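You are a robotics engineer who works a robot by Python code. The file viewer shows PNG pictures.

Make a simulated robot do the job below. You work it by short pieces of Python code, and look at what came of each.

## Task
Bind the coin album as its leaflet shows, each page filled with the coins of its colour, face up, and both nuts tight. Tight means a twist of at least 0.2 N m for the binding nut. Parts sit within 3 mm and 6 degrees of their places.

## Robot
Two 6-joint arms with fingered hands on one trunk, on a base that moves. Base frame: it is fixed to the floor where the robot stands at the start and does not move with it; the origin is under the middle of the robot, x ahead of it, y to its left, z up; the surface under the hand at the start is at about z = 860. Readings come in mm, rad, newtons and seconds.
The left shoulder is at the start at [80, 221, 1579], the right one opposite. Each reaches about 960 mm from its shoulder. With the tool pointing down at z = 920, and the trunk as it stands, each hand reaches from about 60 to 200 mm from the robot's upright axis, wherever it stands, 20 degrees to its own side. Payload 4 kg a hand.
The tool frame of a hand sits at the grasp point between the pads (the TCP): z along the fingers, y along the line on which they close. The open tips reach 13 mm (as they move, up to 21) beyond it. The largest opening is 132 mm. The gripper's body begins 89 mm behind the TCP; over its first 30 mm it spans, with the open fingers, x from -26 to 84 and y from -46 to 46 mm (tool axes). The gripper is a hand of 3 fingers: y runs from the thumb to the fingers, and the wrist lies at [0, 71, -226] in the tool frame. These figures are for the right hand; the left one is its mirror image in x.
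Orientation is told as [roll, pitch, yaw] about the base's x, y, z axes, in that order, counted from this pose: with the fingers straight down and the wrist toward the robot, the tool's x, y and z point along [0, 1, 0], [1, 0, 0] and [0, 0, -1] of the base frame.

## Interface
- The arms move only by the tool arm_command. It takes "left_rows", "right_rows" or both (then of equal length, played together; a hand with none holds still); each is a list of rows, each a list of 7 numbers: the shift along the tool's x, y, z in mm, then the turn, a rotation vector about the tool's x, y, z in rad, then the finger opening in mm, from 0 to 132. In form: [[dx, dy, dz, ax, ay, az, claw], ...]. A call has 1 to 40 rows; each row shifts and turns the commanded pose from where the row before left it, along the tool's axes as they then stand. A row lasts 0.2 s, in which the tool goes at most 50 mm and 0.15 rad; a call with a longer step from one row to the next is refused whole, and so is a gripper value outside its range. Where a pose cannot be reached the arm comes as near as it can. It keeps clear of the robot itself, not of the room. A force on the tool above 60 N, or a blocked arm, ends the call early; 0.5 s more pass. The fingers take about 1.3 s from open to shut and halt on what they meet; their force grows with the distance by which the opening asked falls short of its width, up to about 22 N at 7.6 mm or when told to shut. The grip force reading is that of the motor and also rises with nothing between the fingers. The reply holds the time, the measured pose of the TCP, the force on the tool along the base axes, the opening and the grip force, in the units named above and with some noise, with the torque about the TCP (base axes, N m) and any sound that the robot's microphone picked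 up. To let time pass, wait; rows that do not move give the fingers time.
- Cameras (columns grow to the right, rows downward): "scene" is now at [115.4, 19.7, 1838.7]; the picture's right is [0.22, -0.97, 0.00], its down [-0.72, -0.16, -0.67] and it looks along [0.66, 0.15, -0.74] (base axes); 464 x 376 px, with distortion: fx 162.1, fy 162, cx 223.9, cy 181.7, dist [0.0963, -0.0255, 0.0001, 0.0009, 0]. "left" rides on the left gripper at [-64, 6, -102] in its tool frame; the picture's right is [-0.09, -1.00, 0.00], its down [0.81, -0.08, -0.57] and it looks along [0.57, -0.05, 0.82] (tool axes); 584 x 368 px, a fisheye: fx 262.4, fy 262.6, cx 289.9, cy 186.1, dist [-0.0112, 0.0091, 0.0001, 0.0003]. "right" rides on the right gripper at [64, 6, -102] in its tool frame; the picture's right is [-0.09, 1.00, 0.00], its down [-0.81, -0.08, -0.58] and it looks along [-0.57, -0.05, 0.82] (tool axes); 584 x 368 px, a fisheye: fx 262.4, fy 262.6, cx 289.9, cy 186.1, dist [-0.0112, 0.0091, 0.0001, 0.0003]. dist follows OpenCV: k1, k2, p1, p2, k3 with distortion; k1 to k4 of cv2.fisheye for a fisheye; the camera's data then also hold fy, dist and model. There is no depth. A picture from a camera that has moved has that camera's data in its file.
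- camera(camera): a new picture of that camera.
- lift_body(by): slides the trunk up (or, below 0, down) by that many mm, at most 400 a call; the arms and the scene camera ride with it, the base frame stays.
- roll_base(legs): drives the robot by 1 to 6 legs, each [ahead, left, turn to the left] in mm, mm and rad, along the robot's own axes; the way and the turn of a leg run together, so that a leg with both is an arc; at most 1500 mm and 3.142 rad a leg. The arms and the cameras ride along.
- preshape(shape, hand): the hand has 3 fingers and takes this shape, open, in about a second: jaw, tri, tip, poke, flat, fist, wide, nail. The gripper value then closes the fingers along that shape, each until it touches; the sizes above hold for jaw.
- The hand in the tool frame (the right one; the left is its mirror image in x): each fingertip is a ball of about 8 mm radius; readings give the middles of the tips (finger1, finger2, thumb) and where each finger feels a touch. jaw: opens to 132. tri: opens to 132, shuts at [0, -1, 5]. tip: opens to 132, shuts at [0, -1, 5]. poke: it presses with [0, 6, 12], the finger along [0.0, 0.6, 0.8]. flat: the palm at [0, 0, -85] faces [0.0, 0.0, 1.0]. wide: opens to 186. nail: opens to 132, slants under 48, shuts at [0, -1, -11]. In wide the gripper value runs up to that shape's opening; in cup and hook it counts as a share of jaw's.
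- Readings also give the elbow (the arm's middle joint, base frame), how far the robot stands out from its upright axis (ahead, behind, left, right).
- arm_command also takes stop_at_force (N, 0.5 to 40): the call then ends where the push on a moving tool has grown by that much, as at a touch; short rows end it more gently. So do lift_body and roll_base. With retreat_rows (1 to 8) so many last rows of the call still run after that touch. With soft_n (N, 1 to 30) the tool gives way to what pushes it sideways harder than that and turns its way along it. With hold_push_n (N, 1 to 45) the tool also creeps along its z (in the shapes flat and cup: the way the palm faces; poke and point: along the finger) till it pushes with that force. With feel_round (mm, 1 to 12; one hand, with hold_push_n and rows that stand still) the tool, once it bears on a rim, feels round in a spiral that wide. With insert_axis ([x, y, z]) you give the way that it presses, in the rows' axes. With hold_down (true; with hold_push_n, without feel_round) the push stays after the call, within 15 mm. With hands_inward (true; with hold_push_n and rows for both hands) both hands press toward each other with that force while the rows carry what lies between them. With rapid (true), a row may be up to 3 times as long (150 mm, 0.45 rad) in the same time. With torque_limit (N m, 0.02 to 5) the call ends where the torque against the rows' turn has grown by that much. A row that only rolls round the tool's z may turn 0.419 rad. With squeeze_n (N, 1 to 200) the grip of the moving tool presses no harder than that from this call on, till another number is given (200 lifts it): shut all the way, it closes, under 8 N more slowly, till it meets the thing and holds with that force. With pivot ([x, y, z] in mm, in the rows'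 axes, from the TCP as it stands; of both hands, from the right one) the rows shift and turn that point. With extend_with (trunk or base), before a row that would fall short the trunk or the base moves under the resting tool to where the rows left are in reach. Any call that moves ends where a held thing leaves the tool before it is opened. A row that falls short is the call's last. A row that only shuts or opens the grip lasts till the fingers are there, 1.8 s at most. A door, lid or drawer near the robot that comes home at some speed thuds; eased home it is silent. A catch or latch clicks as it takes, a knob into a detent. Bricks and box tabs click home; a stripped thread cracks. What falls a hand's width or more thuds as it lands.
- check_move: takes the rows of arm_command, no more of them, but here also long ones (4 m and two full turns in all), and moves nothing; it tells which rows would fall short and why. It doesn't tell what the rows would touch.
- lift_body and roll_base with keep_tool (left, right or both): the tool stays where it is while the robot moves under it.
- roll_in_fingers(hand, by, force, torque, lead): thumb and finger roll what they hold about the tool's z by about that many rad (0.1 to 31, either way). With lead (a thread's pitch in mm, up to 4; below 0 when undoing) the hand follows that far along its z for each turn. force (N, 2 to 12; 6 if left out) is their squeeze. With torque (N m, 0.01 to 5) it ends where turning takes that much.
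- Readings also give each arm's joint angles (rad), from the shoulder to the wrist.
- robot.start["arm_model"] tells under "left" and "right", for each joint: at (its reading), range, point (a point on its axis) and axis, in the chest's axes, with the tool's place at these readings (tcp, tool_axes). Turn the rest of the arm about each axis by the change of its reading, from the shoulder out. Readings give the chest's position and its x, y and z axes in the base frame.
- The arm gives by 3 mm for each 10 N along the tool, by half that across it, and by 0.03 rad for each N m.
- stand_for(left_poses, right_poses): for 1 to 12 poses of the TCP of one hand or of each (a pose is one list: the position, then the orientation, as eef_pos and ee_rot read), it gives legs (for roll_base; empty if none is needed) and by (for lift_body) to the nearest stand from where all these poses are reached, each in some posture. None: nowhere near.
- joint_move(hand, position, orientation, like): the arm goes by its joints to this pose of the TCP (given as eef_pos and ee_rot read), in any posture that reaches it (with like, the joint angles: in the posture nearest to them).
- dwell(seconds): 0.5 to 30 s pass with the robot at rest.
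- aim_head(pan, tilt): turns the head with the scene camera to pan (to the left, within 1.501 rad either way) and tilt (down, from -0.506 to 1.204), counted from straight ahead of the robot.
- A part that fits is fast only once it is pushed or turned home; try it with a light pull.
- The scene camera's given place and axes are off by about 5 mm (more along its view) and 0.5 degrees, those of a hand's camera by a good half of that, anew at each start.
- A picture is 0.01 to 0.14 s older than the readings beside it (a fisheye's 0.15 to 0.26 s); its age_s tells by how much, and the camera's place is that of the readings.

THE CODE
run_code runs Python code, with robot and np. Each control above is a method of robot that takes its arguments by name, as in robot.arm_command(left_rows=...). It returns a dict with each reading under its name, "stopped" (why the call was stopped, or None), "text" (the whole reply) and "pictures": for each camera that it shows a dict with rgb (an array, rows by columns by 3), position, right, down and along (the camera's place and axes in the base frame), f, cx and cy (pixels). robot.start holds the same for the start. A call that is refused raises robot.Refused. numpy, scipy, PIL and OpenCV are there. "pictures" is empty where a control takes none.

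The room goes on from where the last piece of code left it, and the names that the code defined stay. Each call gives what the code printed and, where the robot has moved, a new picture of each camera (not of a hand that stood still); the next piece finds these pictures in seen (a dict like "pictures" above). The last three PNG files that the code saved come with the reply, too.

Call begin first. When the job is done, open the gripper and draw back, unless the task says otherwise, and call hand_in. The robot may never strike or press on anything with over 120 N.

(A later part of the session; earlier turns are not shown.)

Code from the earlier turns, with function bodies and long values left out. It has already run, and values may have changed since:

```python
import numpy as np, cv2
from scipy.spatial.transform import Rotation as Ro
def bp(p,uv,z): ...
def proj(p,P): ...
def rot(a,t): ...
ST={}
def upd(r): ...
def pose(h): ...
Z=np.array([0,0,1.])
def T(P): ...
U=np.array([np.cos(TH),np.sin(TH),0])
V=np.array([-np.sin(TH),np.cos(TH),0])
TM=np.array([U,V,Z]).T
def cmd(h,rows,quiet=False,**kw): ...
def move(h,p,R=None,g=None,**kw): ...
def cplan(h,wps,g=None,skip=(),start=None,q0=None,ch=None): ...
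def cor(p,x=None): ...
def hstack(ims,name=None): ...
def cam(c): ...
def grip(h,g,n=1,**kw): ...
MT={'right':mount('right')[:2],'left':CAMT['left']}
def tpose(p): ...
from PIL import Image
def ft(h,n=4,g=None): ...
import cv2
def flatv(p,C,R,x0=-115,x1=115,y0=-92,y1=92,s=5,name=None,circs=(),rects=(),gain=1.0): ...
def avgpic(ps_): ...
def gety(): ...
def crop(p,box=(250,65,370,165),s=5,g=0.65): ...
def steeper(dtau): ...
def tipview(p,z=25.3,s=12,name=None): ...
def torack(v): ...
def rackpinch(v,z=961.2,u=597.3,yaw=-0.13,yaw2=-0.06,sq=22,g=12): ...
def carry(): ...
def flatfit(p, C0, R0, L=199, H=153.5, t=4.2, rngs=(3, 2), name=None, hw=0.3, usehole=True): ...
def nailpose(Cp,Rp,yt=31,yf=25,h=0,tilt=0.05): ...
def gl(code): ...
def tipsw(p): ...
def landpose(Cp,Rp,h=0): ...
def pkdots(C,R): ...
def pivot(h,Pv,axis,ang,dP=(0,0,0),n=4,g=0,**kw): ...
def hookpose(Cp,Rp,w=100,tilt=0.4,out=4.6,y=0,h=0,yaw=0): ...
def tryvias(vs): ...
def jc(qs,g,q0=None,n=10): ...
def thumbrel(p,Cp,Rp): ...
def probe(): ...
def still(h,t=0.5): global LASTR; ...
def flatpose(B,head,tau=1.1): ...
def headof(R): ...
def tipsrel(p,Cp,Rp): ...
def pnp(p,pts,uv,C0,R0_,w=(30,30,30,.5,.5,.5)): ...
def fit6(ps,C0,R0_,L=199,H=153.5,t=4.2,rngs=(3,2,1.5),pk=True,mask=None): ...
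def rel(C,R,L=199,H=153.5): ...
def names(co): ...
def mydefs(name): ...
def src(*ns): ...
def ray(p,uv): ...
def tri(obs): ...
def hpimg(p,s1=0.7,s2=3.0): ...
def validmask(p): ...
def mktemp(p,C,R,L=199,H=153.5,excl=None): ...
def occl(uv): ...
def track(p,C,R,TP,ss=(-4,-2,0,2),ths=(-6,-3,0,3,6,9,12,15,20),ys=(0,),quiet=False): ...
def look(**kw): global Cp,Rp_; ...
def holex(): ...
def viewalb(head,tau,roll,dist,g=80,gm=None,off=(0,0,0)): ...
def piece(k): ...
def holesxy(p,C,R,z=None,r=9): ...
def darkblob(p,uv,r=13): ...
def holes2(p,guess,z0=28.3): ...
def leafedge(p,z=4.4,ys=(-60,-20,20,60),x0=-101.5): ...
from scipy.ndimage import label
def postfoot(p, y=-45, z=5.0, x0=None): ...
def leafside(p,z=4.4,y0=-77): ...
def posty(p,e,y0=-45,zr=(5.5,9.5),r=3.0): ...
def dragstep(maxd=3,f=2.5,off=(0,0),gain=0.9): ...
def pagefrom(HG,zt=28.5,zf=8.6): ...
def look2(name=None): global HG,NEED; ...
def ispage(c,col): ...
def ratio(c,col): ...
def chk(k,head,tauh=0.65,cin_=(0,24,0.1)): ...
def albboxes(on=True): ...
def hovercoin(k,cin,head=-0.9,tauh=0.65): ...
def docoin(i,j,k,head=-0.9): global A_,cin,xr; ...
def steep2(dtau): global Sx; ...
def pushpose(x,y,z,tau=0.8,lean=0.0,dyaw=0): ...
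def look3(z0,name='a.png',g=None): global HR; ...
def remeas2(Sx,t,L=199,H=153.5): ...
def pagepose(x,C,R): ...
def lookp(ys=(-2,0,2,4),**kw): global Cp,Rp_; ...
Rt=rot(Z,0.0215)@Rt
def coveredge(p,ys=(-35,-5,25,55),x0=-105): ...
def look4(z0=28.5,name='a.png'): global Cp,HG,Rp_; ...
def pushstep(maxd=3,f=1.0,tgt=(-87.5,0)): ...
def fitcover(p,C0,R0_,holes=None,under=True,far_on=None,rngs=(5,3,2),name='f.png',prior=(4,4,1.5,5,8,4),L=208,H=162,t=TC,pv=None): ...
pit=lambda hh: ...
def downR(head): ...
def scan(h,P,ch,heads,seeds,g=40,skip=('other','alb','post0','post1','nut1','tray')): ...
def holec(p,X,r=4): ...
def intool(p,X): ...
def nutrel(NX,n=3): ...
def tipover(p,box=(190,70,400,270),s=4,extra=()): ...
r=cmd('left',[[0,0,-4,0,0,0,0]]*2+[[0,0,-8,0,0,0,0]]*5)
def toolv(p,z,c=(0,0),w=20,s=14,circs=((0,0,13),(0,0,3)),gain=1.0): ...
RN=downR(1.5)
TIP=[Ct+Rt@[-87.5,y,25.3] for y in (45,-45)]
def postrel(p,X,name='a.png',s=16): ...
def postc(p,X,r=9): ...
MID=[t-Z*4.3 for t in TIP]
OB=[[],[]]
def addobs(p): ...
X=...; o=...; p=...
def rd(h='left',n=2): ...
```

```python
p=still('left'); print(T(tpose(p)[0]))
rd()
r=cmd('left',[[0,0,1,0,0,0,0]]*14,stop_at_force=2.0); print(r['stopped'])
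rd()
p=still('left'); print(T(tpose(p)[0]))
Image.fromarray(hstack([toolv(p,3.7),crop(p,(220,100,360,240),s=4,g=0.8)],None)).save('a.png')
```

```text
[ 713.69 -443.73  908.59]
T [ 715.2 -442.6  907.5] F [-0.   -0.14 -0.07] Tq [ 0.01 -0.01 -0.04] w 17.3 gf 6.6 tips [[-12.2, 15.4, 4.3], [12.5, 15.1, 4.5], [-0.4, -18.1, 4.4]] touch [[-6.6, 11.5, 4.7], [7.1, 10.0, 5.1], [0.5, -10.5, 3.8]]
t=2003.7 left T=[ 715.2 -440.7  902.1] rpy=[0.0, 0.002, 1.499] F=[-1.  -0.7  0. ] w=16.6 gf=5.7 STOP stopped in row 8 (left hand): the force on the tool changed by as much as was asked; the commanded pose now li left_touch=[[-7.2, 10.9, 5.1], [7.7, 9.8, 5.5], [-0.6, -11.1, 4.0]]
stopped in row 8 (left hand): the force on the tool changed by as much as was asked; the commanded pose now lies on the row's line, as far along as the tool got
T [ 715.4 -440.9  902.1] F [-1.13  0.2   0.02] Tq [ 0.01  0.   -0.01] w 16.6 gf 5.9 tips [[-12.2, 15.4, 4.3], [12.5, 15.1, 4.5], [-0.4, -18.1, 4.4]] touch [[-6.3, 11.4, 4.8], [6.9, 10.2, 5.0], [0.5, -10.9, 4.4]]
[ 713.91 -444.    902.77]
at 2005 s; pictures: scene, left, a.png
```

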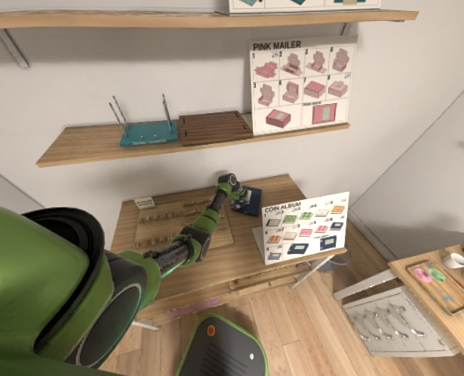

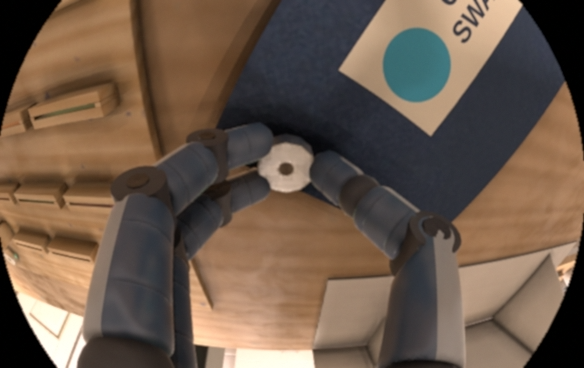

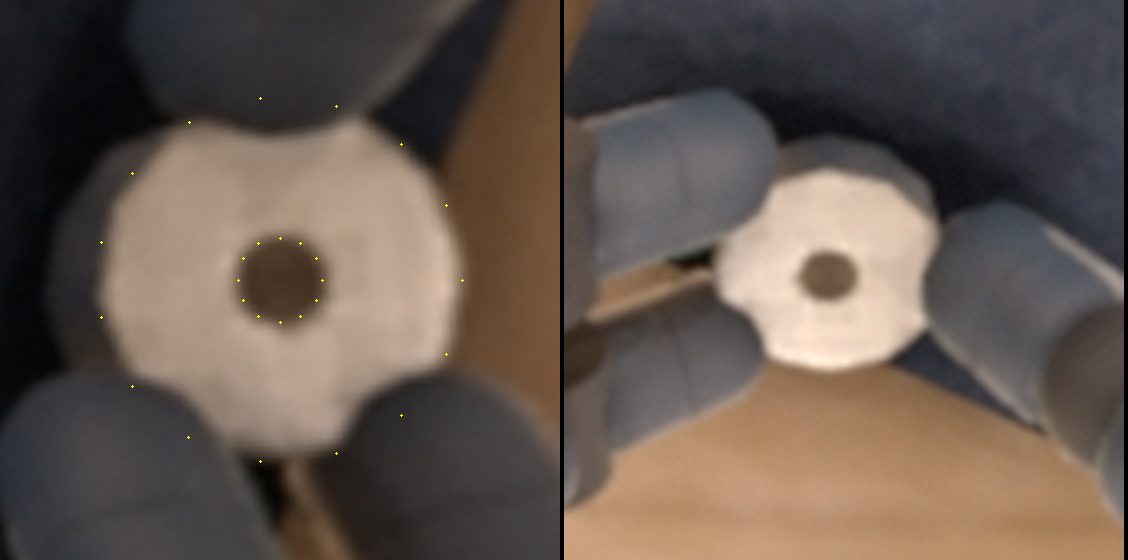

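```python
def step(dx,dy,dz,n=2,g=0):
    cmd('left',[[dx,dy,dz,0,0,0,g]],quiet=True); F,Tq,_,_=ft('left',n); P,R=pose('left'); p=cam('left')
    print('d',(dx,dy,dz),'T',np.round(T(P),1),'cam',np.round(T(tpose(p)[0]),1),'Ftool',np.round(R.T@F,2),'Tq',np.round(R.T@Tq,3),'w',ST['left_width']); return R.T@F
step(0.6,0,0)
for i in range(5):
    F=step(0,0,0.8)
    if np.linalg.norm(F)>3: break
p=still('left'); Image.fromarray(hstack([toolv(p,3.7),crop(p,(220,100,360,240),s=4,g=0.8)],None)).save('a.png')
```

```text
d (0.6, 0, 0) T [ 715.3 -440.9  902.2] cam [ 713.8 -443.9  902.8] Ftool [ 0.81 -0.3   0.52] Tq [ 0.01 -0.02  0.01] w 17.0
d (0, 0, 0.8) T [ 715.  -442.7  902.9] cam [ 713.8 -443.9  902.2] Ftool [ 0.3  -0.89 -2.61] Tq [-0.01  0.    0.  ] w 16.8
d (0, 0, 0.8) T [ 715.1 -442.4  902.8] cam [ 715.  -443.4  901.8] Ftool [ 0.59 -2.31 -3.22] Tq [-0.01 -0.    0.01] w 17.0
at 2010 s; pictures: scene, a.png
```

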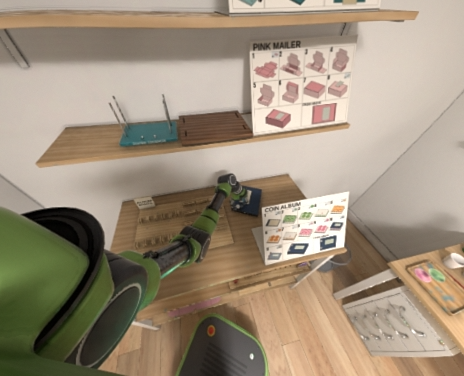

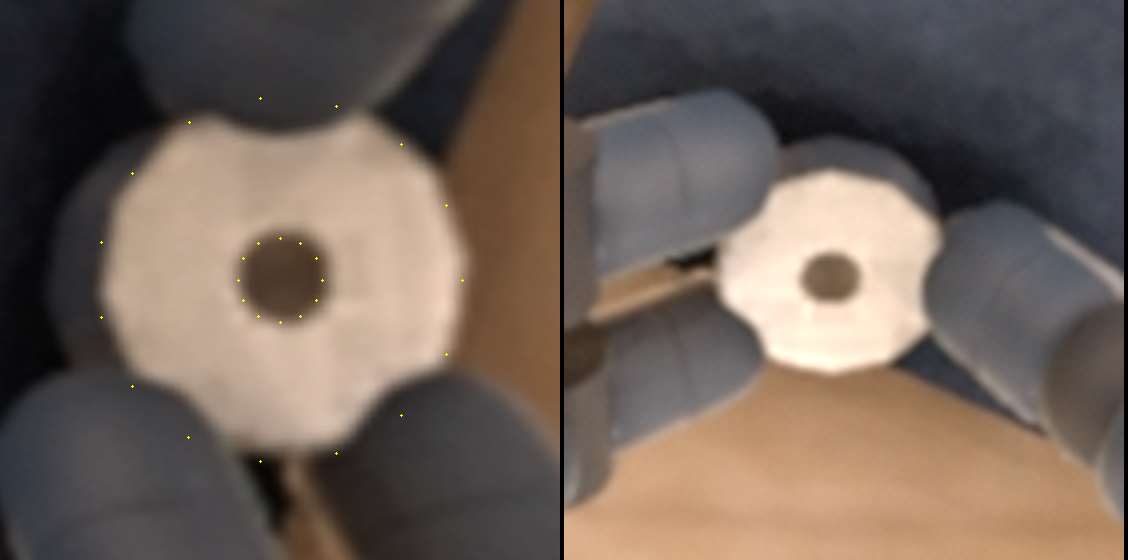

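```python
F=step(0.2,-0.7,0)
F=step(0.2*np.sign(F[0])*(abs(F[0])>0.4),np.clip(F[1]*0.35,-0.7,0.7),0)
for i in range(4):
    if F[2]<-3.5: break
    F=step(round(np.clip(F[0]*0.25,-0.5,0.5),2),round(np.clip(F[1]*0.25,-0.5,0.5),2),0.6)
p=still('left'); Image.fromarray(hstack([toolv(p,3.7),crop(p,(220,100,360,240),s=4,g=0.8)],None)).save('a.png')
```

```text
d (0.2, -0.7, 0) T [ 715.1 -442.4  902.7] cam [ 715.  -443.5  901.7] Ftool [ 0.47 -1.53 -3.36] Tq [-0.01  0.01  0.01] w 17.0
d (np.float64(0.2), np.float64(-0.5340090389983148), 0) T [ 715.  -442.9  902.6] cam [ 714.9 -443.8  901.6] Ftool [ 0.2   0.21 -3.59] Tq [-0.03  0.01 -0.01] w 17.5
at 2013 s; pictures: scene, a.png
```

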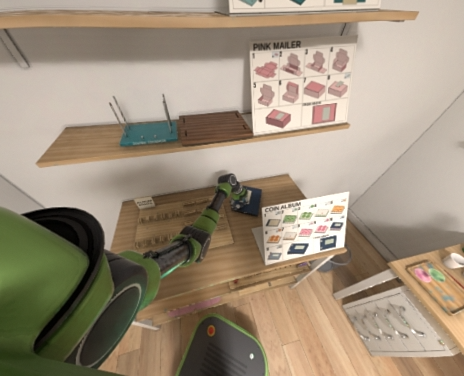

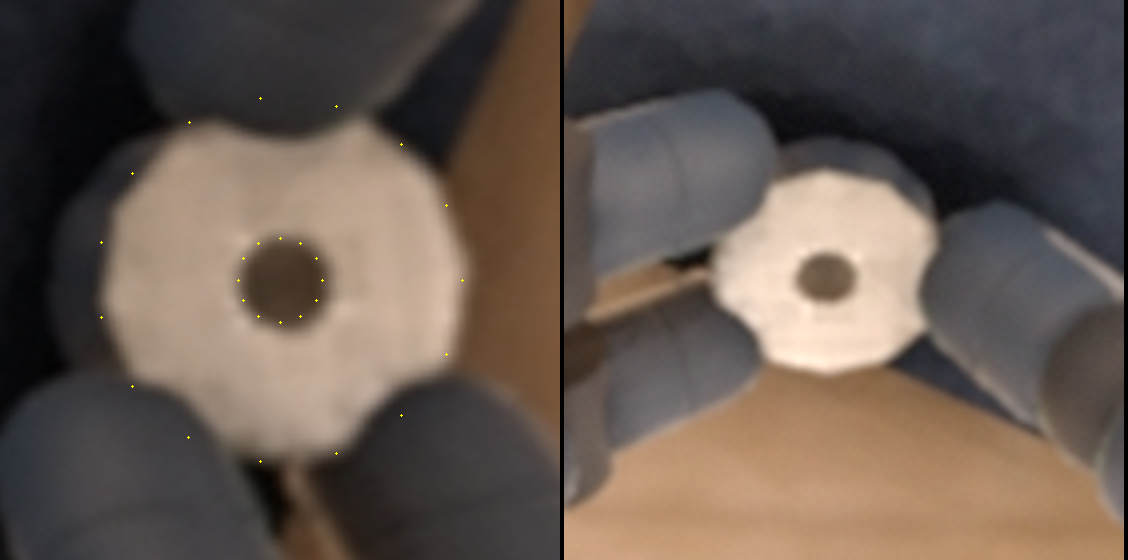

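```python
P,R=pose('left')
for a in (-0.45,1.0):
    print(a,cplan('left',[(P,R@rot([0,0,1],a))],g=18,skip=('alb','post0','post1')))
def turn(a,n,dz=0,**kw):
    r=cmd('left',[[0,0,dz/n,0,0,a/n,0]]*n,quiet=True,**kw); F,Tq,_,_=ft('left',2); P,R=pose('left'); p=cam('left')
    print('turn',a,r['stopped'],'T',np.round(T(P),1),'cam',np.round(T(tpose(p)[0]),1),'head',round(np.arctan2(R[:,1]@V,R[:,1]@U),2),'Ftool',np.round(R.T@F,2),'Tq',np.round(R.T@Tq,3),'w',ST['left_width']); return R.T@F
turn(-0.4,5)
for i in range(3): F=turn(0.45,6)
p=still('left'); Image.fromarray(hstack([toolv(p,3.7),crop(p,(220,100,360,240),s=4,g=0.8)],None)).save('a.png')
```

```text
-0.45 {'err': np.float64(0.0), 'margin': np.float64(0.5), 'clear': (29.5, 'table', 0), 'q': array([-0.01,  0.45,  0.  ,  1.22,  0.4 , -1.09,  2.5 ]), 'jump': np.float64(0.17)}
1.0 {'err': np.float64(0.0), 'margin': np.float64(0.29), 'clear': (29.5, 'table', 0), 'q': array([ 0.03,  0.83,  0.  ,  0.55,  0.62, -1.72,  1.08]), 'jump': np.float64(0.14)}
turn -0.4 None T [ 714.6 -442.5  901.5] cam [ 713.9 -443.2  902.2] head 1.9 Ftool [ 1.63  0.89 -1.09] Tq [0.   0.01 0.06] w 17.9
turn 0.45 None T [ 714.6 -441.6  900.8] cam [ 712.6 -442.6  899.6] head 1.46 Ftool [ 2.59 -0.73 -1.67] Tq [ 0.01  0.04 -0.04] w 18.0
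turn 0.45 None T [ 714.5 -441.7  900.9] cam [ 712.8 -442.6  900.2] head 1.0 Ftool [1.34 1.12 0.38] Tq [-0.02  0.02 -0.06] w 18.2
turn 0.45 None T [ 714.8 -441.5  900.5] cam [ 713.  -443.2  900.2] head 0.55 Ftool [ 2.34  0.64 -0.45] Tq [-0.01  0.01 -0.04] w 18.3
at 2025 s; pictures: scene, left, a.png
```

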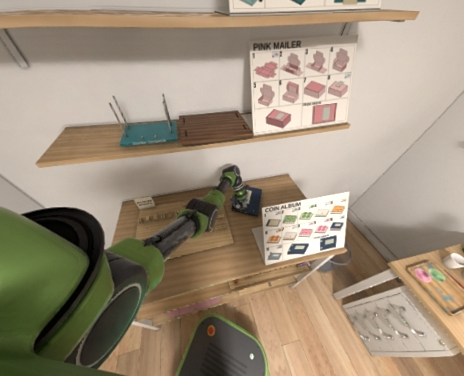

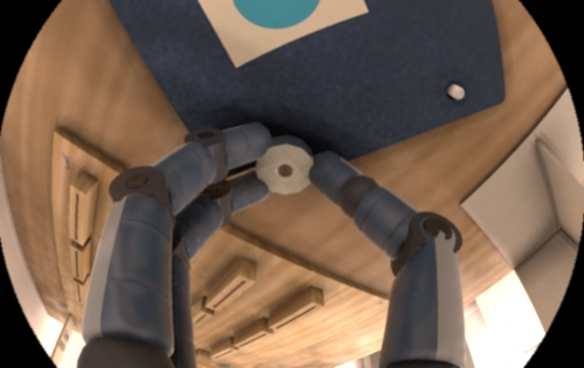

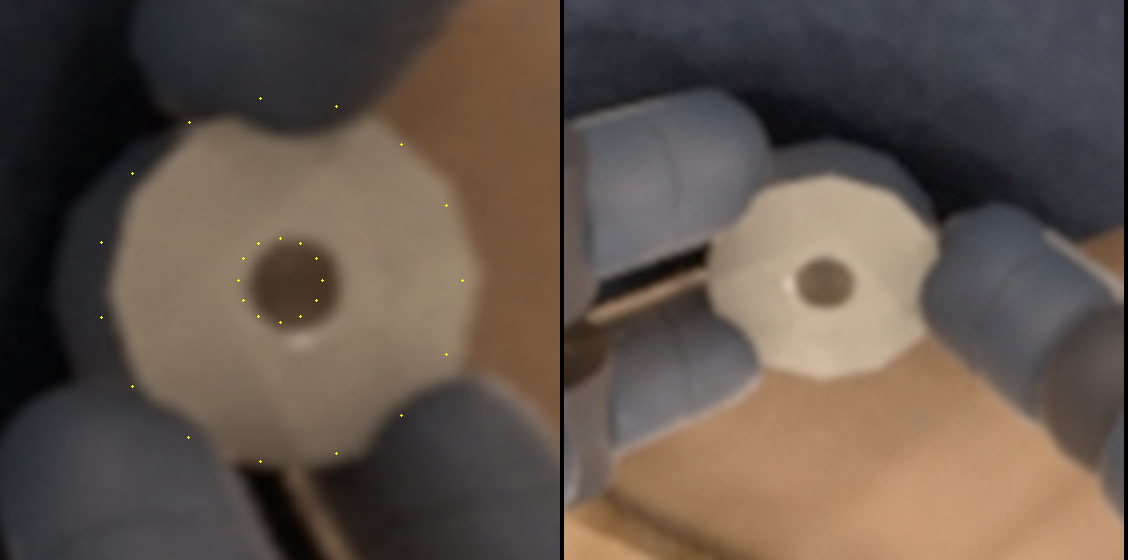

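```python
F=step(0.8,0.2,0)
F=step(round(np.clip(F[0]*0.35,-0.6,0.6),2),round(np.clip(F[1]*0.35,-0.6,0.6),2),0)
F=step(0,0,-0.6); F=step(0,0,-0.6)
F=step(0,0,1.2)
rd()
```

```text
d (0.8, 0.2, 0) T [ 714.9 -441.4  900.6] cam [ 713.  -443.   900.3] Ftool [ 1.32 -0.03 -0.24] Tq [-0.01  0.   -0.01] w 18.4
d (np.float64(0.46), np.float64(-0.01), 0) T [ 714.7 -441.3  900.6] cam [ 712.8 -443.   900.4] Ftool [-0.17  2.1  -0.02] Tq [-0.01 -0.01  0.  ] w 17.8
d (0, 0, -0.6) T [ 715.1 -441.3  902.3] cam [ 713.7 -442.4  902. ] Ftool [-0.7  -0.    3.37] Tq [ 0.    0.01 -0.01] w 17.7
d (0, 0, -0.6) T [ 714.7 -441.   902.2] cam [ 713.4 -442.5  902.1] Ftool [-1.35  0.07  3.09] Tq [ 0.   -0.01  0.01] w 17.7
d (0, 0, 1.2) T [ 714.9 -440.9  901.9] cam [ 713.6 -442.5  901.9] Ftool [-0.48 -0.88  0.97] Tq [-0.   -0.04  0.03] w 17.8
T [ 714.9 -440.9  901.9] F [-0.46 -0.87 -0.7 ] Tq [-0.    0.01 -0.01] w 17.8 gf 4.3 tips [[-11.7, 15.6, 4.6], [12.1, 14.9, 5.2], [-0.7, -19.3, 3.8]] touch [[-7.5, 12.4, 4.3], [7.0, 9.7, 5.2], [-0.5, -12.2, 4.1]]
at 2034 s; pictures: scene
```

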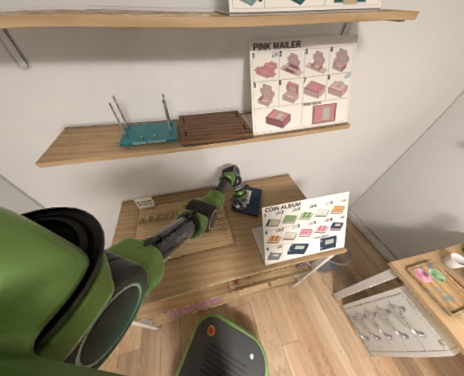

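```python
step(0,0,0.4)
grip('left',30,3,quiet=True)
r=cmd('left',[[0,0,0,0,0,-0.1,30]]*9,quiet=True)
p=still('left'); p=avgpic([cam('left') for _ in range(3)]); p0=p
def nutfit(p,z=3.7,c=(0,0)):
    tp,tR=tpose(p); pc,uv=holec(p,tp+tR@[c[0],c[1],z],r=6); o=np.array(pc['position']); d=ray(pc,uv)[0]; ot=tR.T@(o-tp); dt=tR.T@d
    q=ot+dt*(z-ot[2])/dt[2]; print('hole px',np.round(uv,2),'tool',np.round(q,2),'cam T',np.round(T(tp),1)); return q
nutfit(p); rd()
Image.fromarray(hstack([toolv(p,3.7),crop(p,(220,100,360,240),s=4,g=0.8)],None)).save('a.png')
```

```text
d (0, 0, 0.4) T [ 714.9 -440.9  901.9] cam [ 713.6 -442.4  901.9] Ftool [-0.37 -0.57  1.03] Tq [ 0.01  0.   -0.01] w 17.8
hole px [286.81 169.49] tool [ 0.5  -0.47  3.7 ] cam T [ 714.1 -442.   901.2]
T [ 715.1 -440.8  899.5] F [ 0.17  0.12 -0.27] Tq [ 0.02 -0.   -0.03] w 29.9 gf 0.1 tips [[-11.2, 23.4, 4.6], [11.9, 23.3, 5.3], [-0.4, -23.7, 4.2]] touch [[-7.3, 13.0, 5.0], [7.1, 9.7, 4.8], [-1.0, -12.3, 3.8]]
at 2041 s; pictures: scene, left, a.png
```

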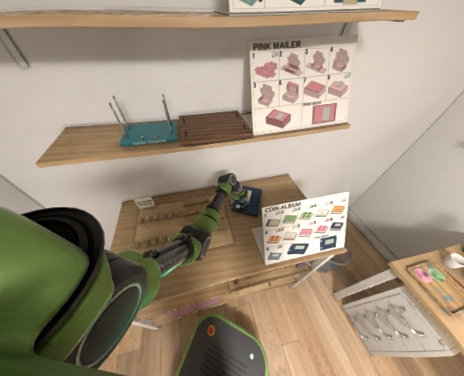

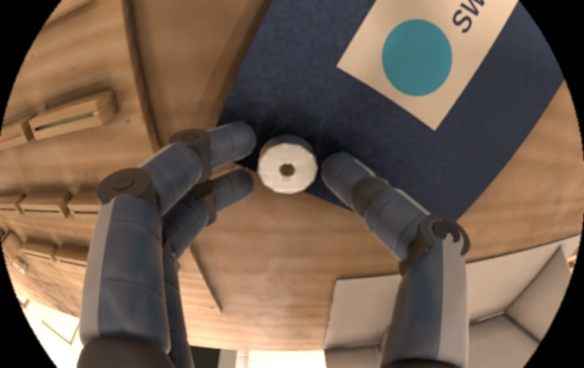

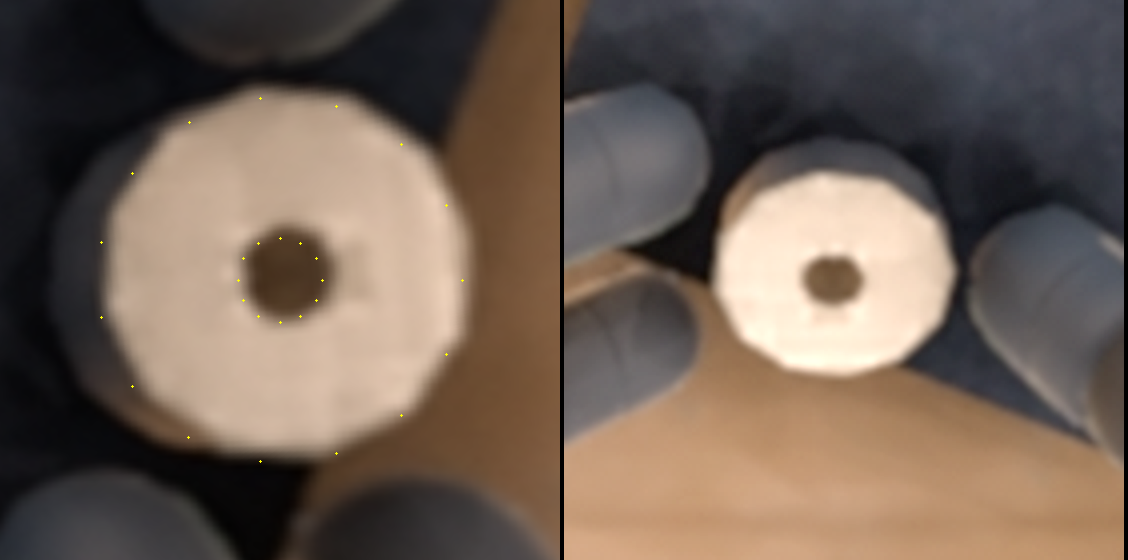

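```python
cmd('left',[[0,-0.7,0.8,0,0,0,30]],quiet=True)
still('left'); p0=avgpic([cam('left') for _ in range(3)]); q0_=nutfit(p0)
r=robot.roll_in_fingers(hand='left',by=3.14,force=6,torque=0.15); upd(r); print(r['text'][:1500])
still('left'); p=avgpic([cam('left') for _ in range(3)]); nutfit(p)
Image.fromarray(hstack([toolv(p0,3.7),toolv(p,3.7)],None)).save('a.png')
```

```text
hole px [285.56 170.17] tool [0.9  0.05 3.7 ] cam T [ 713.4 -443.4  899.3]
t: 2070.0
left_eef_pos: [841.6, 52.4, 897.7]
left_ee_rot: [0.0, -0.005, 2.076]
left_contact_force: [-0.1, -0.2, -0.5]
left_mean force: [0.0, 0.18, 0.18]
left_wrist_torque: [0.02, 0.01, 0.02]
left_width: 23.2
left_gripper_force: 0.1
left_shape: tip
left_fingertips: [[-12.2, 18.4, 5.6], [11.4, 16.6, 5.1], [-0.2, -23.6, 4.3]]
left_joint angles: [0.031, 0.529, 0.0, 1.096, 0.623, -1.312, 1.988]
left_elbow: [459.8, 106.1, 1144.9]
right_eef_pos: [286.7, -631.8, 977.7]
right_ee_rot: [-0.127, -0.041, 0.649]
right_contact_force: [0.9, 0.5, 0.8]
right_mean force: [-0.16, 0.01, -0.17]
right_wrist_torque: [-0.02, -0.02, 0.02]
right_width: 29.5
right_gripper_force: 0.0
right_shape: jaw
right_fingertips: [[11.8, 22.1, 6.1], [-12.0, 22.8, 5.4], [-0.2, -23.9, 3.7]]
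right_joint angles: [1.225, -0.305, 0.0, 2.356, -0.586, -1.686, -2.014]
right_elbow: [210.4, -272.9, 1080.1]
trunk travel left (down, up): [-702.0, 138.0]
robot x, y, heading: [159.4, -125.5, -0.014]
stands out: [761.0, 290.0, 299.0, 557.0]
chest position: [160.3, -118.8, 1449.2]
chest axes: [[1.0, -0.0094, -0.0019], [0.0094, 1.0, 0.0002], [0.0019, -0.0002, 1.0]]
head pan, tilt: [0.398, 0.801]
stops so far: 1
fingers rolled: 3.142
strokes: 4
hole px [286.31 169.37] tool [ 0.46 -0.25  3.7 ] cam T [ 715.  -442.8  899.2]
at 2071 s; pictures: scene, left, a.png
```

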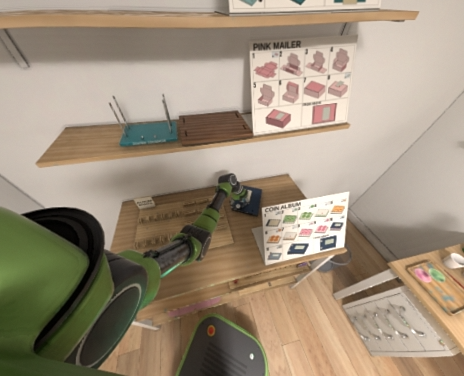

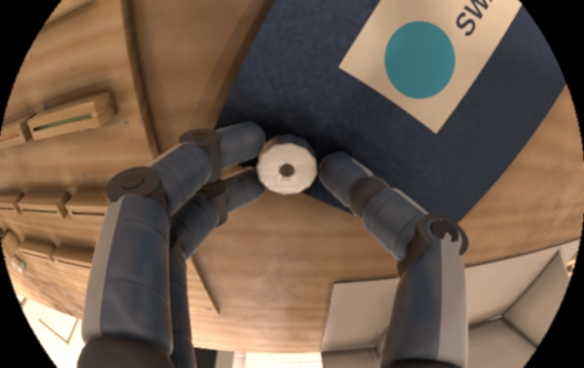

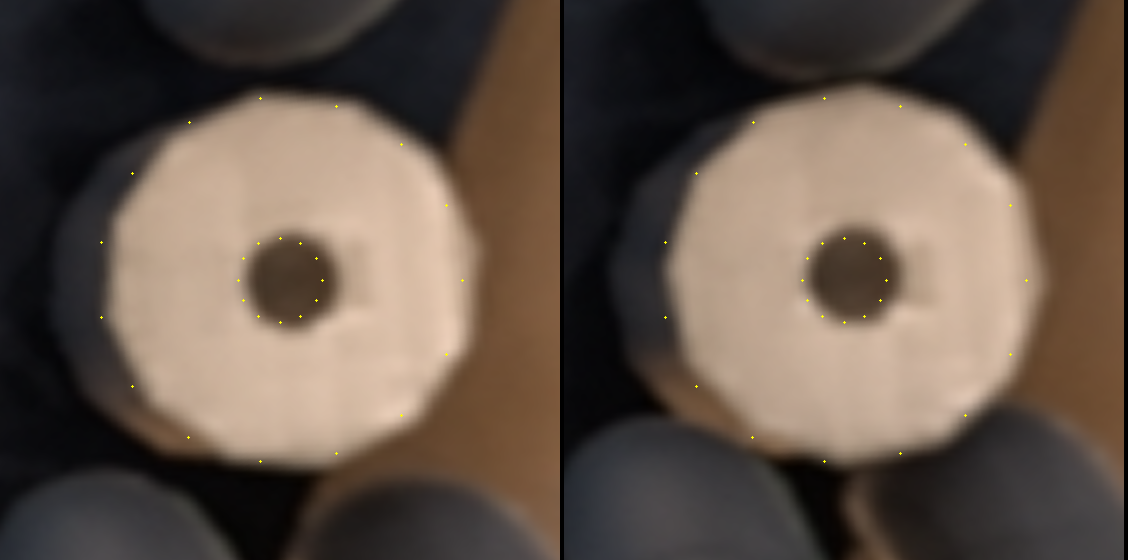

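```python
def labelc(p,zt):
    tp,tR=tpose(p); s=3; x0,x1,y0,y1=-110,0,0,120
    im=flatv(p,tp+tR@[0,0,zt],tR@np.diag([1,-1,-1]),x0,x1,y0,y1,s=s).astype(float)
    m=(im[...,2]>im[...,0]+25)&(im[...,1]>im[...,0]+25)&(im[...,1]>75); lb,n=label(m); k=np.argmax(np.bincount(lb.ravel())[1:])+1; Y,X=np.nonzero(lb==k)
    return np.array([x0+(X.mean()+.5)/s,-(y1-(Y.mean()+.5)/s),np.sqrt(len(X)/np.pi)/s])
def state(p): 
    q=nutfit(p); L=labelc(p,17); print('   label',np.round(L,2),'nut-label',np.round(q[:2]-L[:2],2))
state(p0); state(p)
r=robot.roll_in_fingers(hand='left',by=6.28,force=6,torque=0.15,lead=1.0); upd(r); print(r['stopped'],r['text'][-330:])
still('left'); p=avgpic([cam('left') for _ in range(3)]); state(p)
Image.fromarray(hstack([toolv(p,3.7),crop(p,(220,100,360,240),s=4,g=0.8)],None)).save('a.png')
```

```text
hole px [285.56 170.17] tool [0.9  0.05 3.7 ] cam T [ 713.4 -443.4  899.3]
   label [-55.91 -53.84  17.82] nut-label [56.81 53.88]
hole px [286.31 169.37] tool [ 0.46 -0.25  3.7 ] cam T [ 715.  -442.8  899.2]
   label [-55.12 -55.69  17.96] nut-label [55.58 55.44]
None travel left (down, up): [-702.0, 138.0]
robot x, y, heading: [159.4, -125.5, -0.014]
stands out: [762.0, 290.0, 297.0, 557.0]
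chest position: [160.3, -118.8, 1449.2]
chest axes: [[1.0, -0.0094, -0.0019], [0.0094, 1.0, 0.0002], [0.0019, -0.0002, 1.0]]
head pan, tilt: [0.398, 0.801]
stops so far: 1
fingers rolled: 6.283
strokes: 7
hole px [284.15 168.51] tool [0.1  0.73 3.7 ] cam T [ 716.3 -444.4  899.6]
   label [-54.48 -55.05  17.98] nut-label [54.58 55.78]
at 2123 s; pictures: scene, a.png
```

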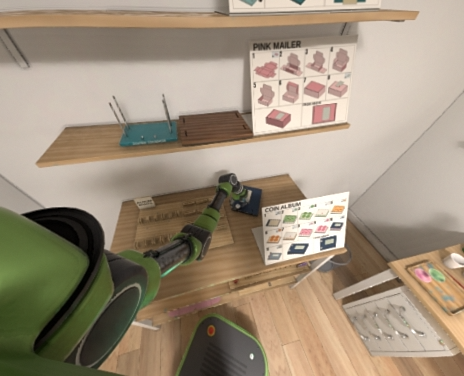

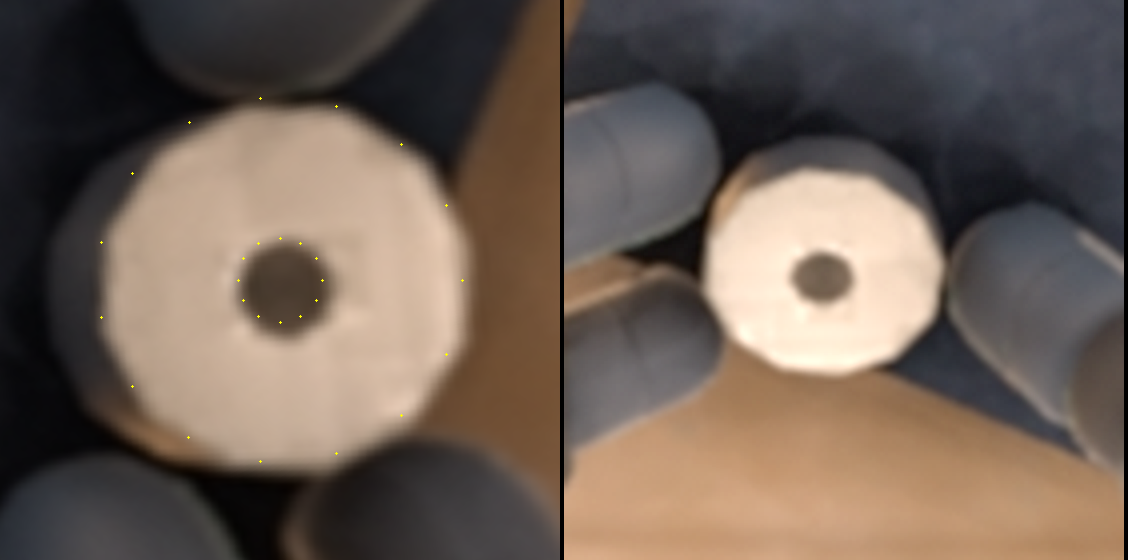

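```python
def rollit(by,force=6,torque=0.1,**kw):
    r=robot.roll_in_fingers(hand='left',by=by,force=force,torque=torque,**kw); upd(r); t=r['text']
    print('stopped:',r['stopped'],'|',t[t.find('stops so far'):].replace('\n','; '),'| touch',r.get('left_touch'),'F',r.get('left_mean force'),'z',r['left_eef_pos'][2],'w',r['left_width'],'sound',[l for l in t.split('\n') if 'sound' in l or 'heard' in l])
    still('left'); p=avgpic([cam('left') for _ in range(3)]); state(p); return p
r=robot.dwell(seconds=1); upd(r); print(r.get('left_touch'),r['left_mean force'],r['left_eef_pos'])
p0=p; p=rollit(6.28)
Image.fromarray(hstack([toolv(p,3.7),crop(p,(220,100,360,240),s=4,g=0.8)],None)).save('a.png')
```

```text
[None, None, [5.1, -23.0, 14.5]] [0.03, 0.07, 0.35] [842.1, 51.7, 898.3]
stopped: None | stops so far: 1; fingers rolled: 6.283; strokes: 7 | touch None F [-0.76, -0.03, -0.04] z 897.9 w 26.4 sound []
hole px [282.01 167.37] tool [-0.4   1.72  3.7 ] cam T [ 720.  -444.8  899.5]
   label [-53.21 -55.19  17.81] nut-label [52.8  56.91]
at 2177 s; pictures: scene, left, a.png
```

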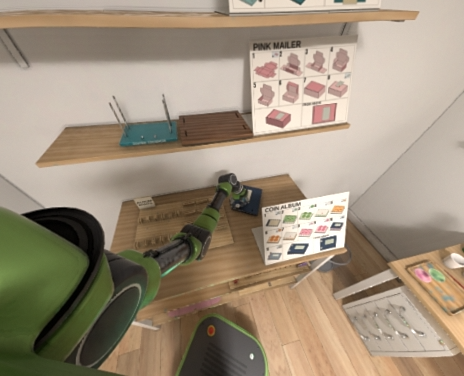

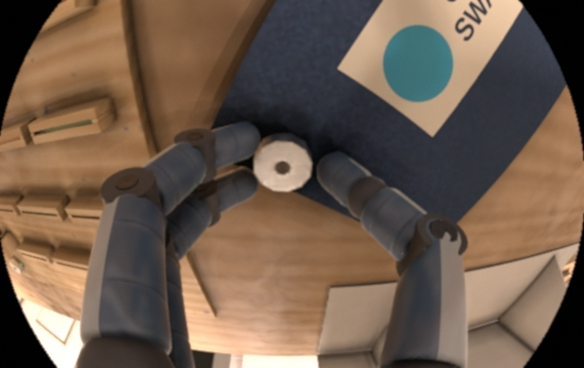

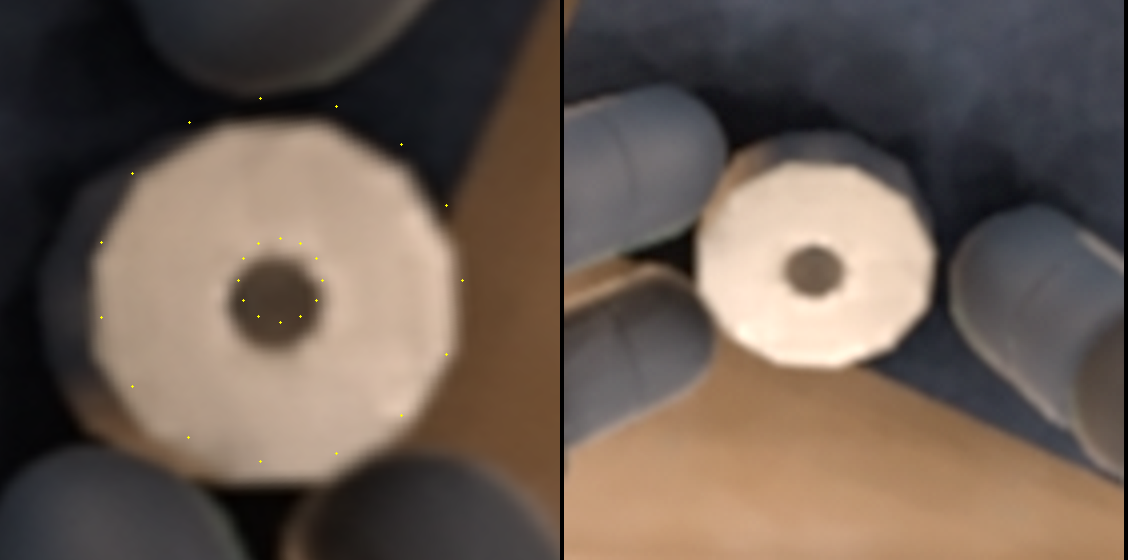

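```python
p=rollit(6.28)
Image.fromarray(hstack([toolv(p,3.7),crop(p,(220,100,360,240),s=4,g=0.8)],None)).save('a.png')
```

```text
stopped: None | stops so far: 1; fingers rolled: 6.283; strokes: 7 | touch [None, None, [4.9, -25.4, 15.1]] F [-0.2, -0.38, 0.43] z 899.6 w 25.5 sound []
hole px [286.86 166.46] tool [-1.06 -0.36  3.7 ] cam T [ 721.5 -442.2  899. ]
   label [-51.92 -58.66  17.89] nut-label [50.86 58.3 ]
at 2228 s; pictures: scene, a.png
```

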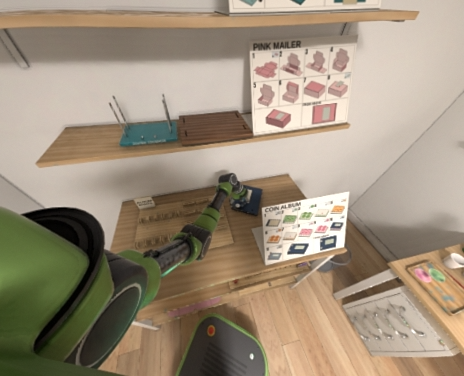

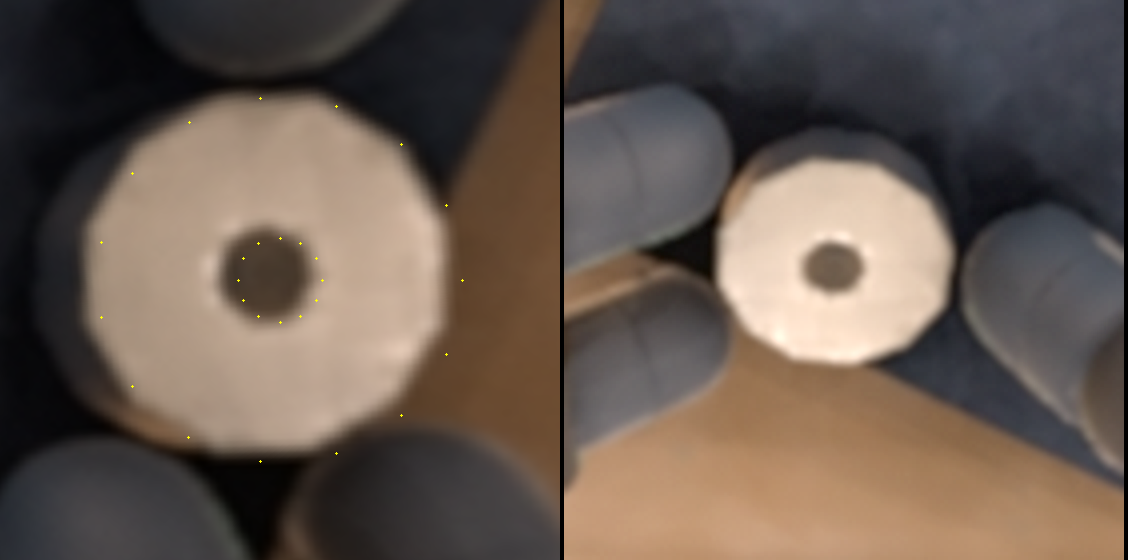

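```python
p=rollit(6.28)
Image.fromarray(hstack([toolv(p,3.7),crop(p,(220,100,360,240),s=4,g=0.8)],None)).save('a.png')
```

```text
stopped: None | stops so far: 1; fingers rolled: 6.283; strokes: 7 | touch None F [-0.66, 0.09, 0.12] z 897.9 w 28.0 sound []
hole px [288.6 156.1] tool [-6.28 -0.66  3.7 ] cam T [ 725.3 -446.3  899.1]
   label [-54.59 -61.06  17.78] nut-label [48.31 60.4 ]
at 2280 s; pictures: scene, left, a.png
```

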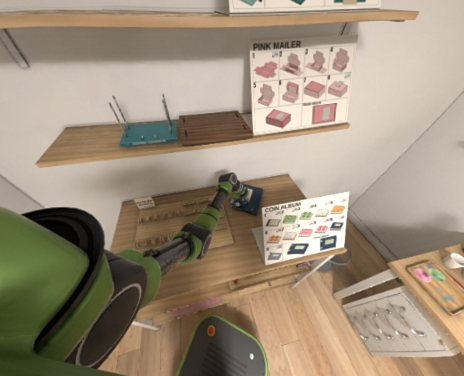

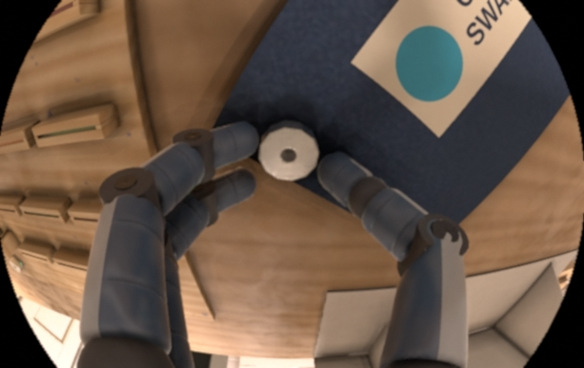

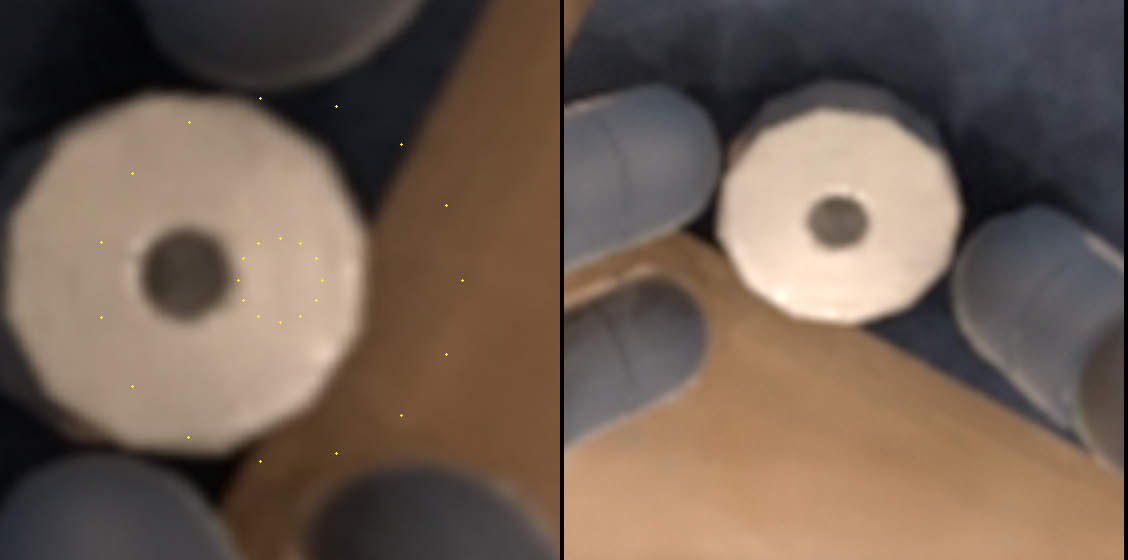

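```python
grip('left',34,2,quiet=True)
cmd('left',[[-2.6,-0.5,-0.3,0,0,0,34],[-2.6,-0.5,-0.3,0,0,0,34]],quiet=True)
p=still('left'); state(p)
r=grip('left',0,8,squeeze_n=10)
r=robot.dwell(seconds=1); upd(r); print(r.get('left_touch'),r['left_mean force'],r['left_fingertips'],r['left_gripper_force'])
p=still('left'); state(p); p0=p
for i in range(3):
    F=turn(0.2,4,torque_limit=0.2); p=cam('left'); state(p)
Image.fromarray(hstack([toolv(p0,3.7),toolv(p,3.7)],None)).save('a.png')
```

```text
hole px [285.07 165.32] tool [-1.56  0.47  3.7 ] cam T [ 729.3 -446.7  901.2]
   label [-49.23 -59.93  17.72] nut-label [47.67 60.39]
t=2284.8 left T=[ 730.9 -446.4  899.1] rpy=[-0.018, -0.016, 1.487] F=[-0.  -0.5  0.1] w=15.7 gf=9.1  left_touch=[[-8.1, 13.1, 5.4], [7.2, 9.7, 5.4], [-0.9, -10.6, 4.3]]
[[-7.9, 12.2, 4.3], [8.3, 9.6, 5.0], [-0.8, -10.7, 4.2]] [0.21, -0.28, 0.04] [[-13.0, 17.0, 6.0], [11.6, 15.0, 5.4], [0.3, -17.0, 4.1]] 10.2
hole px [284.37 165.43] tool [-1.48  0.76  3.7 ] cam T [ 729.2 -446.9  900.9]
   label [-49.36 -59.85  17.81] nut-label [47.88 60.61]
turn 0.2 None T [ 730.9 -446.3  898.9] cam [ 729.2 -446.9  898.5] head 1.29 Ftool [0.16 0.24 0.18] Tq [-0.03 -0.02 -0.04] w 15.8
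hole px [283.08 166.05] tool [-1.12  1.3   3.7 ] cam T [ 729.2 -446.9  898.5]
   label [-59.66 -48.94  17.76] nut-label [58.54 50.24]
turn 0.2 None T [ 730.8 -446.   898.8] cam [ 728.8 -445.4  898.9] head 1.09 Ftool [ 0.32 -0.05 -0.04] Tq [ 0.01 -0.01 -0.06] w 15.8
hole px [283.01 166.23] tool [-1.02  1.33  3.7 ] cam T [ 728.8 -445.4  898.9]
   label [-65.89 -37.04  16.32] nut-label [64.86 38.36]
turn 0.2 None T [ 731.3 -446.2  898.9] cam [ 730.4 -446.   899.3] head 0.89 Ftool [ 1.46  1.17 -0.2 ] Tq [-0.01  0.01 -0.07] w 15.7
hole px [282.63 166.22] tool [-1.02  1.49  3.7 ] cam T [ 730.4 -446.   899.3]
   label [-67.38 -23.39  12.97] nut-label [66.36 24.88]
at 2293 s; pictures: scene, left, a.png
```

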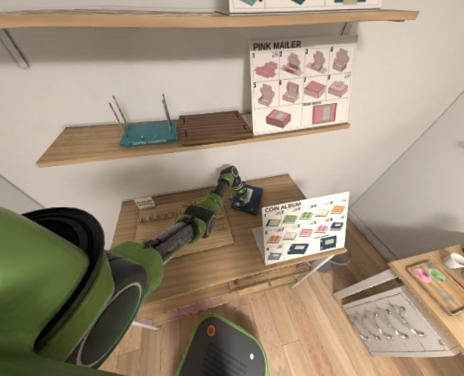

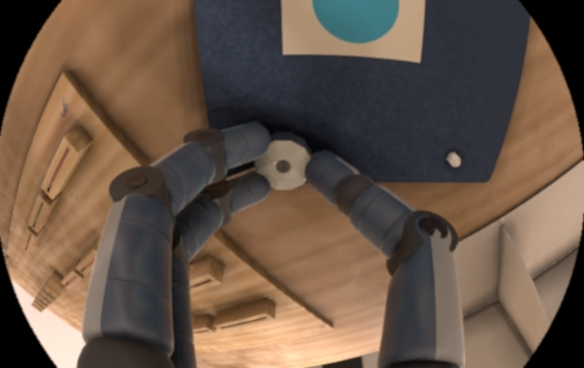

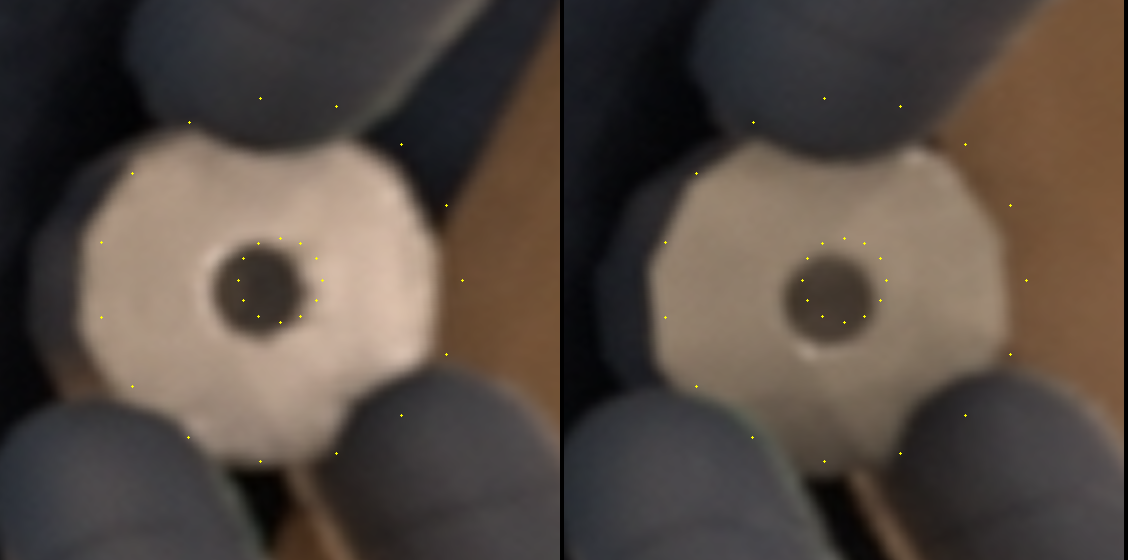

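```python
def head_(): R=pose('left')[1]; return np.arctan2(R[:,1]@V,R[:,1]@U)
def albang(p,i=0):
    # heading of the line from this nut to the other post or nut, table frame
    tp,tR=tpose(p); g=tp+Rt@[0,(-90,90)[i],0]; g[2]=886.5; o=postc(p,g,r=16)
    if o is None: return None
    X=np.array(bp(*o,886.5)).reshape(-1)[:3]; d=T(X)-T(tp); return round(float(np.arctan2(d[1],d[0])),3)
def regrip(hd_,sq=10,zt=5.4,dz=0):
    grip('left',32,3,quiet=True)
    P,R=pose('left'); a=head_()-hd_; n=max(1,int(np.ceil(abs(a)/0.14)))
    cmd('left',[[0,0,-1,0,0,0,32]]+[[0,0,0,0,0,a/n,32]]*n+[[0,0,1+dz,0,0,0,32]],quiet=True)
    for i in range(2):
        p=still('left'); q=nutfit(p,zt); d=q[:2]-[0,0.7]
        if np.abs(d).max()<0.6: break
        cmd('left',[[d[0],d[1],0,0,0,0,32]],quiet=True)
    r=grip('left',0,7,squeeze_n=sq,quiet=True); r=robot.dwell(seconds=0.5); upd(r)
    print('grip',r['left_gripper_force'],r['left_width'],r.get('left_touch'),r['left_mean force'])
grip('left',32,3,quiet=True)
P,R=pose('left'); Rd=downR(head_()); dv=Ro.from_matrix(R.T@Rd).as_rotvec(); print(dv)
cmd('left',[[0,0,0,dv[0],dv[1],0,32]],quiet=True)
regrip(2.0)
for i in range(4):
    F=turn(0.35,5,torque_limit=0.15)
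p=still('left'); nutfit(p,5.4); print(albang(p))
Image.fromarray(hstack([toolv(p,5.4),crop(p,(220,100,360,240),s=4,g=0.8)],None)).save('a.png')
```

```text
[ 0.02  0.01 -0.  ]
hole px [286.3  162.75] tool [-1.92 -0.03  5.4 ] cam T [ 730.7 -446.5  900.4]
hole px [284.39 166.  ] tool [-0.17  0.68  5.4 ] cam T [ 734.3 -447.3  900.5]
grip 10.7 16.9 [[-8.9, 11.4, 6.1], [9.3, 10.9, 5.3], [-0.8, -10.9, 4.9]] [0.66, -0.72, -0.18]
turn 0.35 None T [ 732.8 -445.3  901.4] cam [ 730.8 -447.6  901.1] head 1.65 Ftool [-0.24 -1.68 -0.06] Tq [ 0.05 -0.02 -0.05] w 17.0
turn 0.35 None T [ 732.6 -444.8  901.4] cam [ 731.7 -446.2  901. ] head 1.3 Ftool [ 0.2  -0.92 -0.05] Tq [ 0.03 -0.01 -0.1 ] w 17.0
turn 0.35 None T [ 732.8 -445.   899.5] cam [ 731.5 -446.4  898.5] head 0.96 Ftool [ 2.3   1.26 -2.01] Tq [ 0.01  0.01 -0.07] w 17.2
turn 0.35 None T [ 733.5 -444.9  899.5] cam [ 732.6 -446.4  900.3] head 0.61 Ftool [ 3.3   0.47 -1.8 ] Tq [ 0.  -0.  -0.1] w 16.4
hole px [284.71 165.27] tool [-0.56  0.56  5.4 ] cam T [ 732.6 -446.4  900.3]
None
at 2314 s; pictures: scene, left, a.png
```

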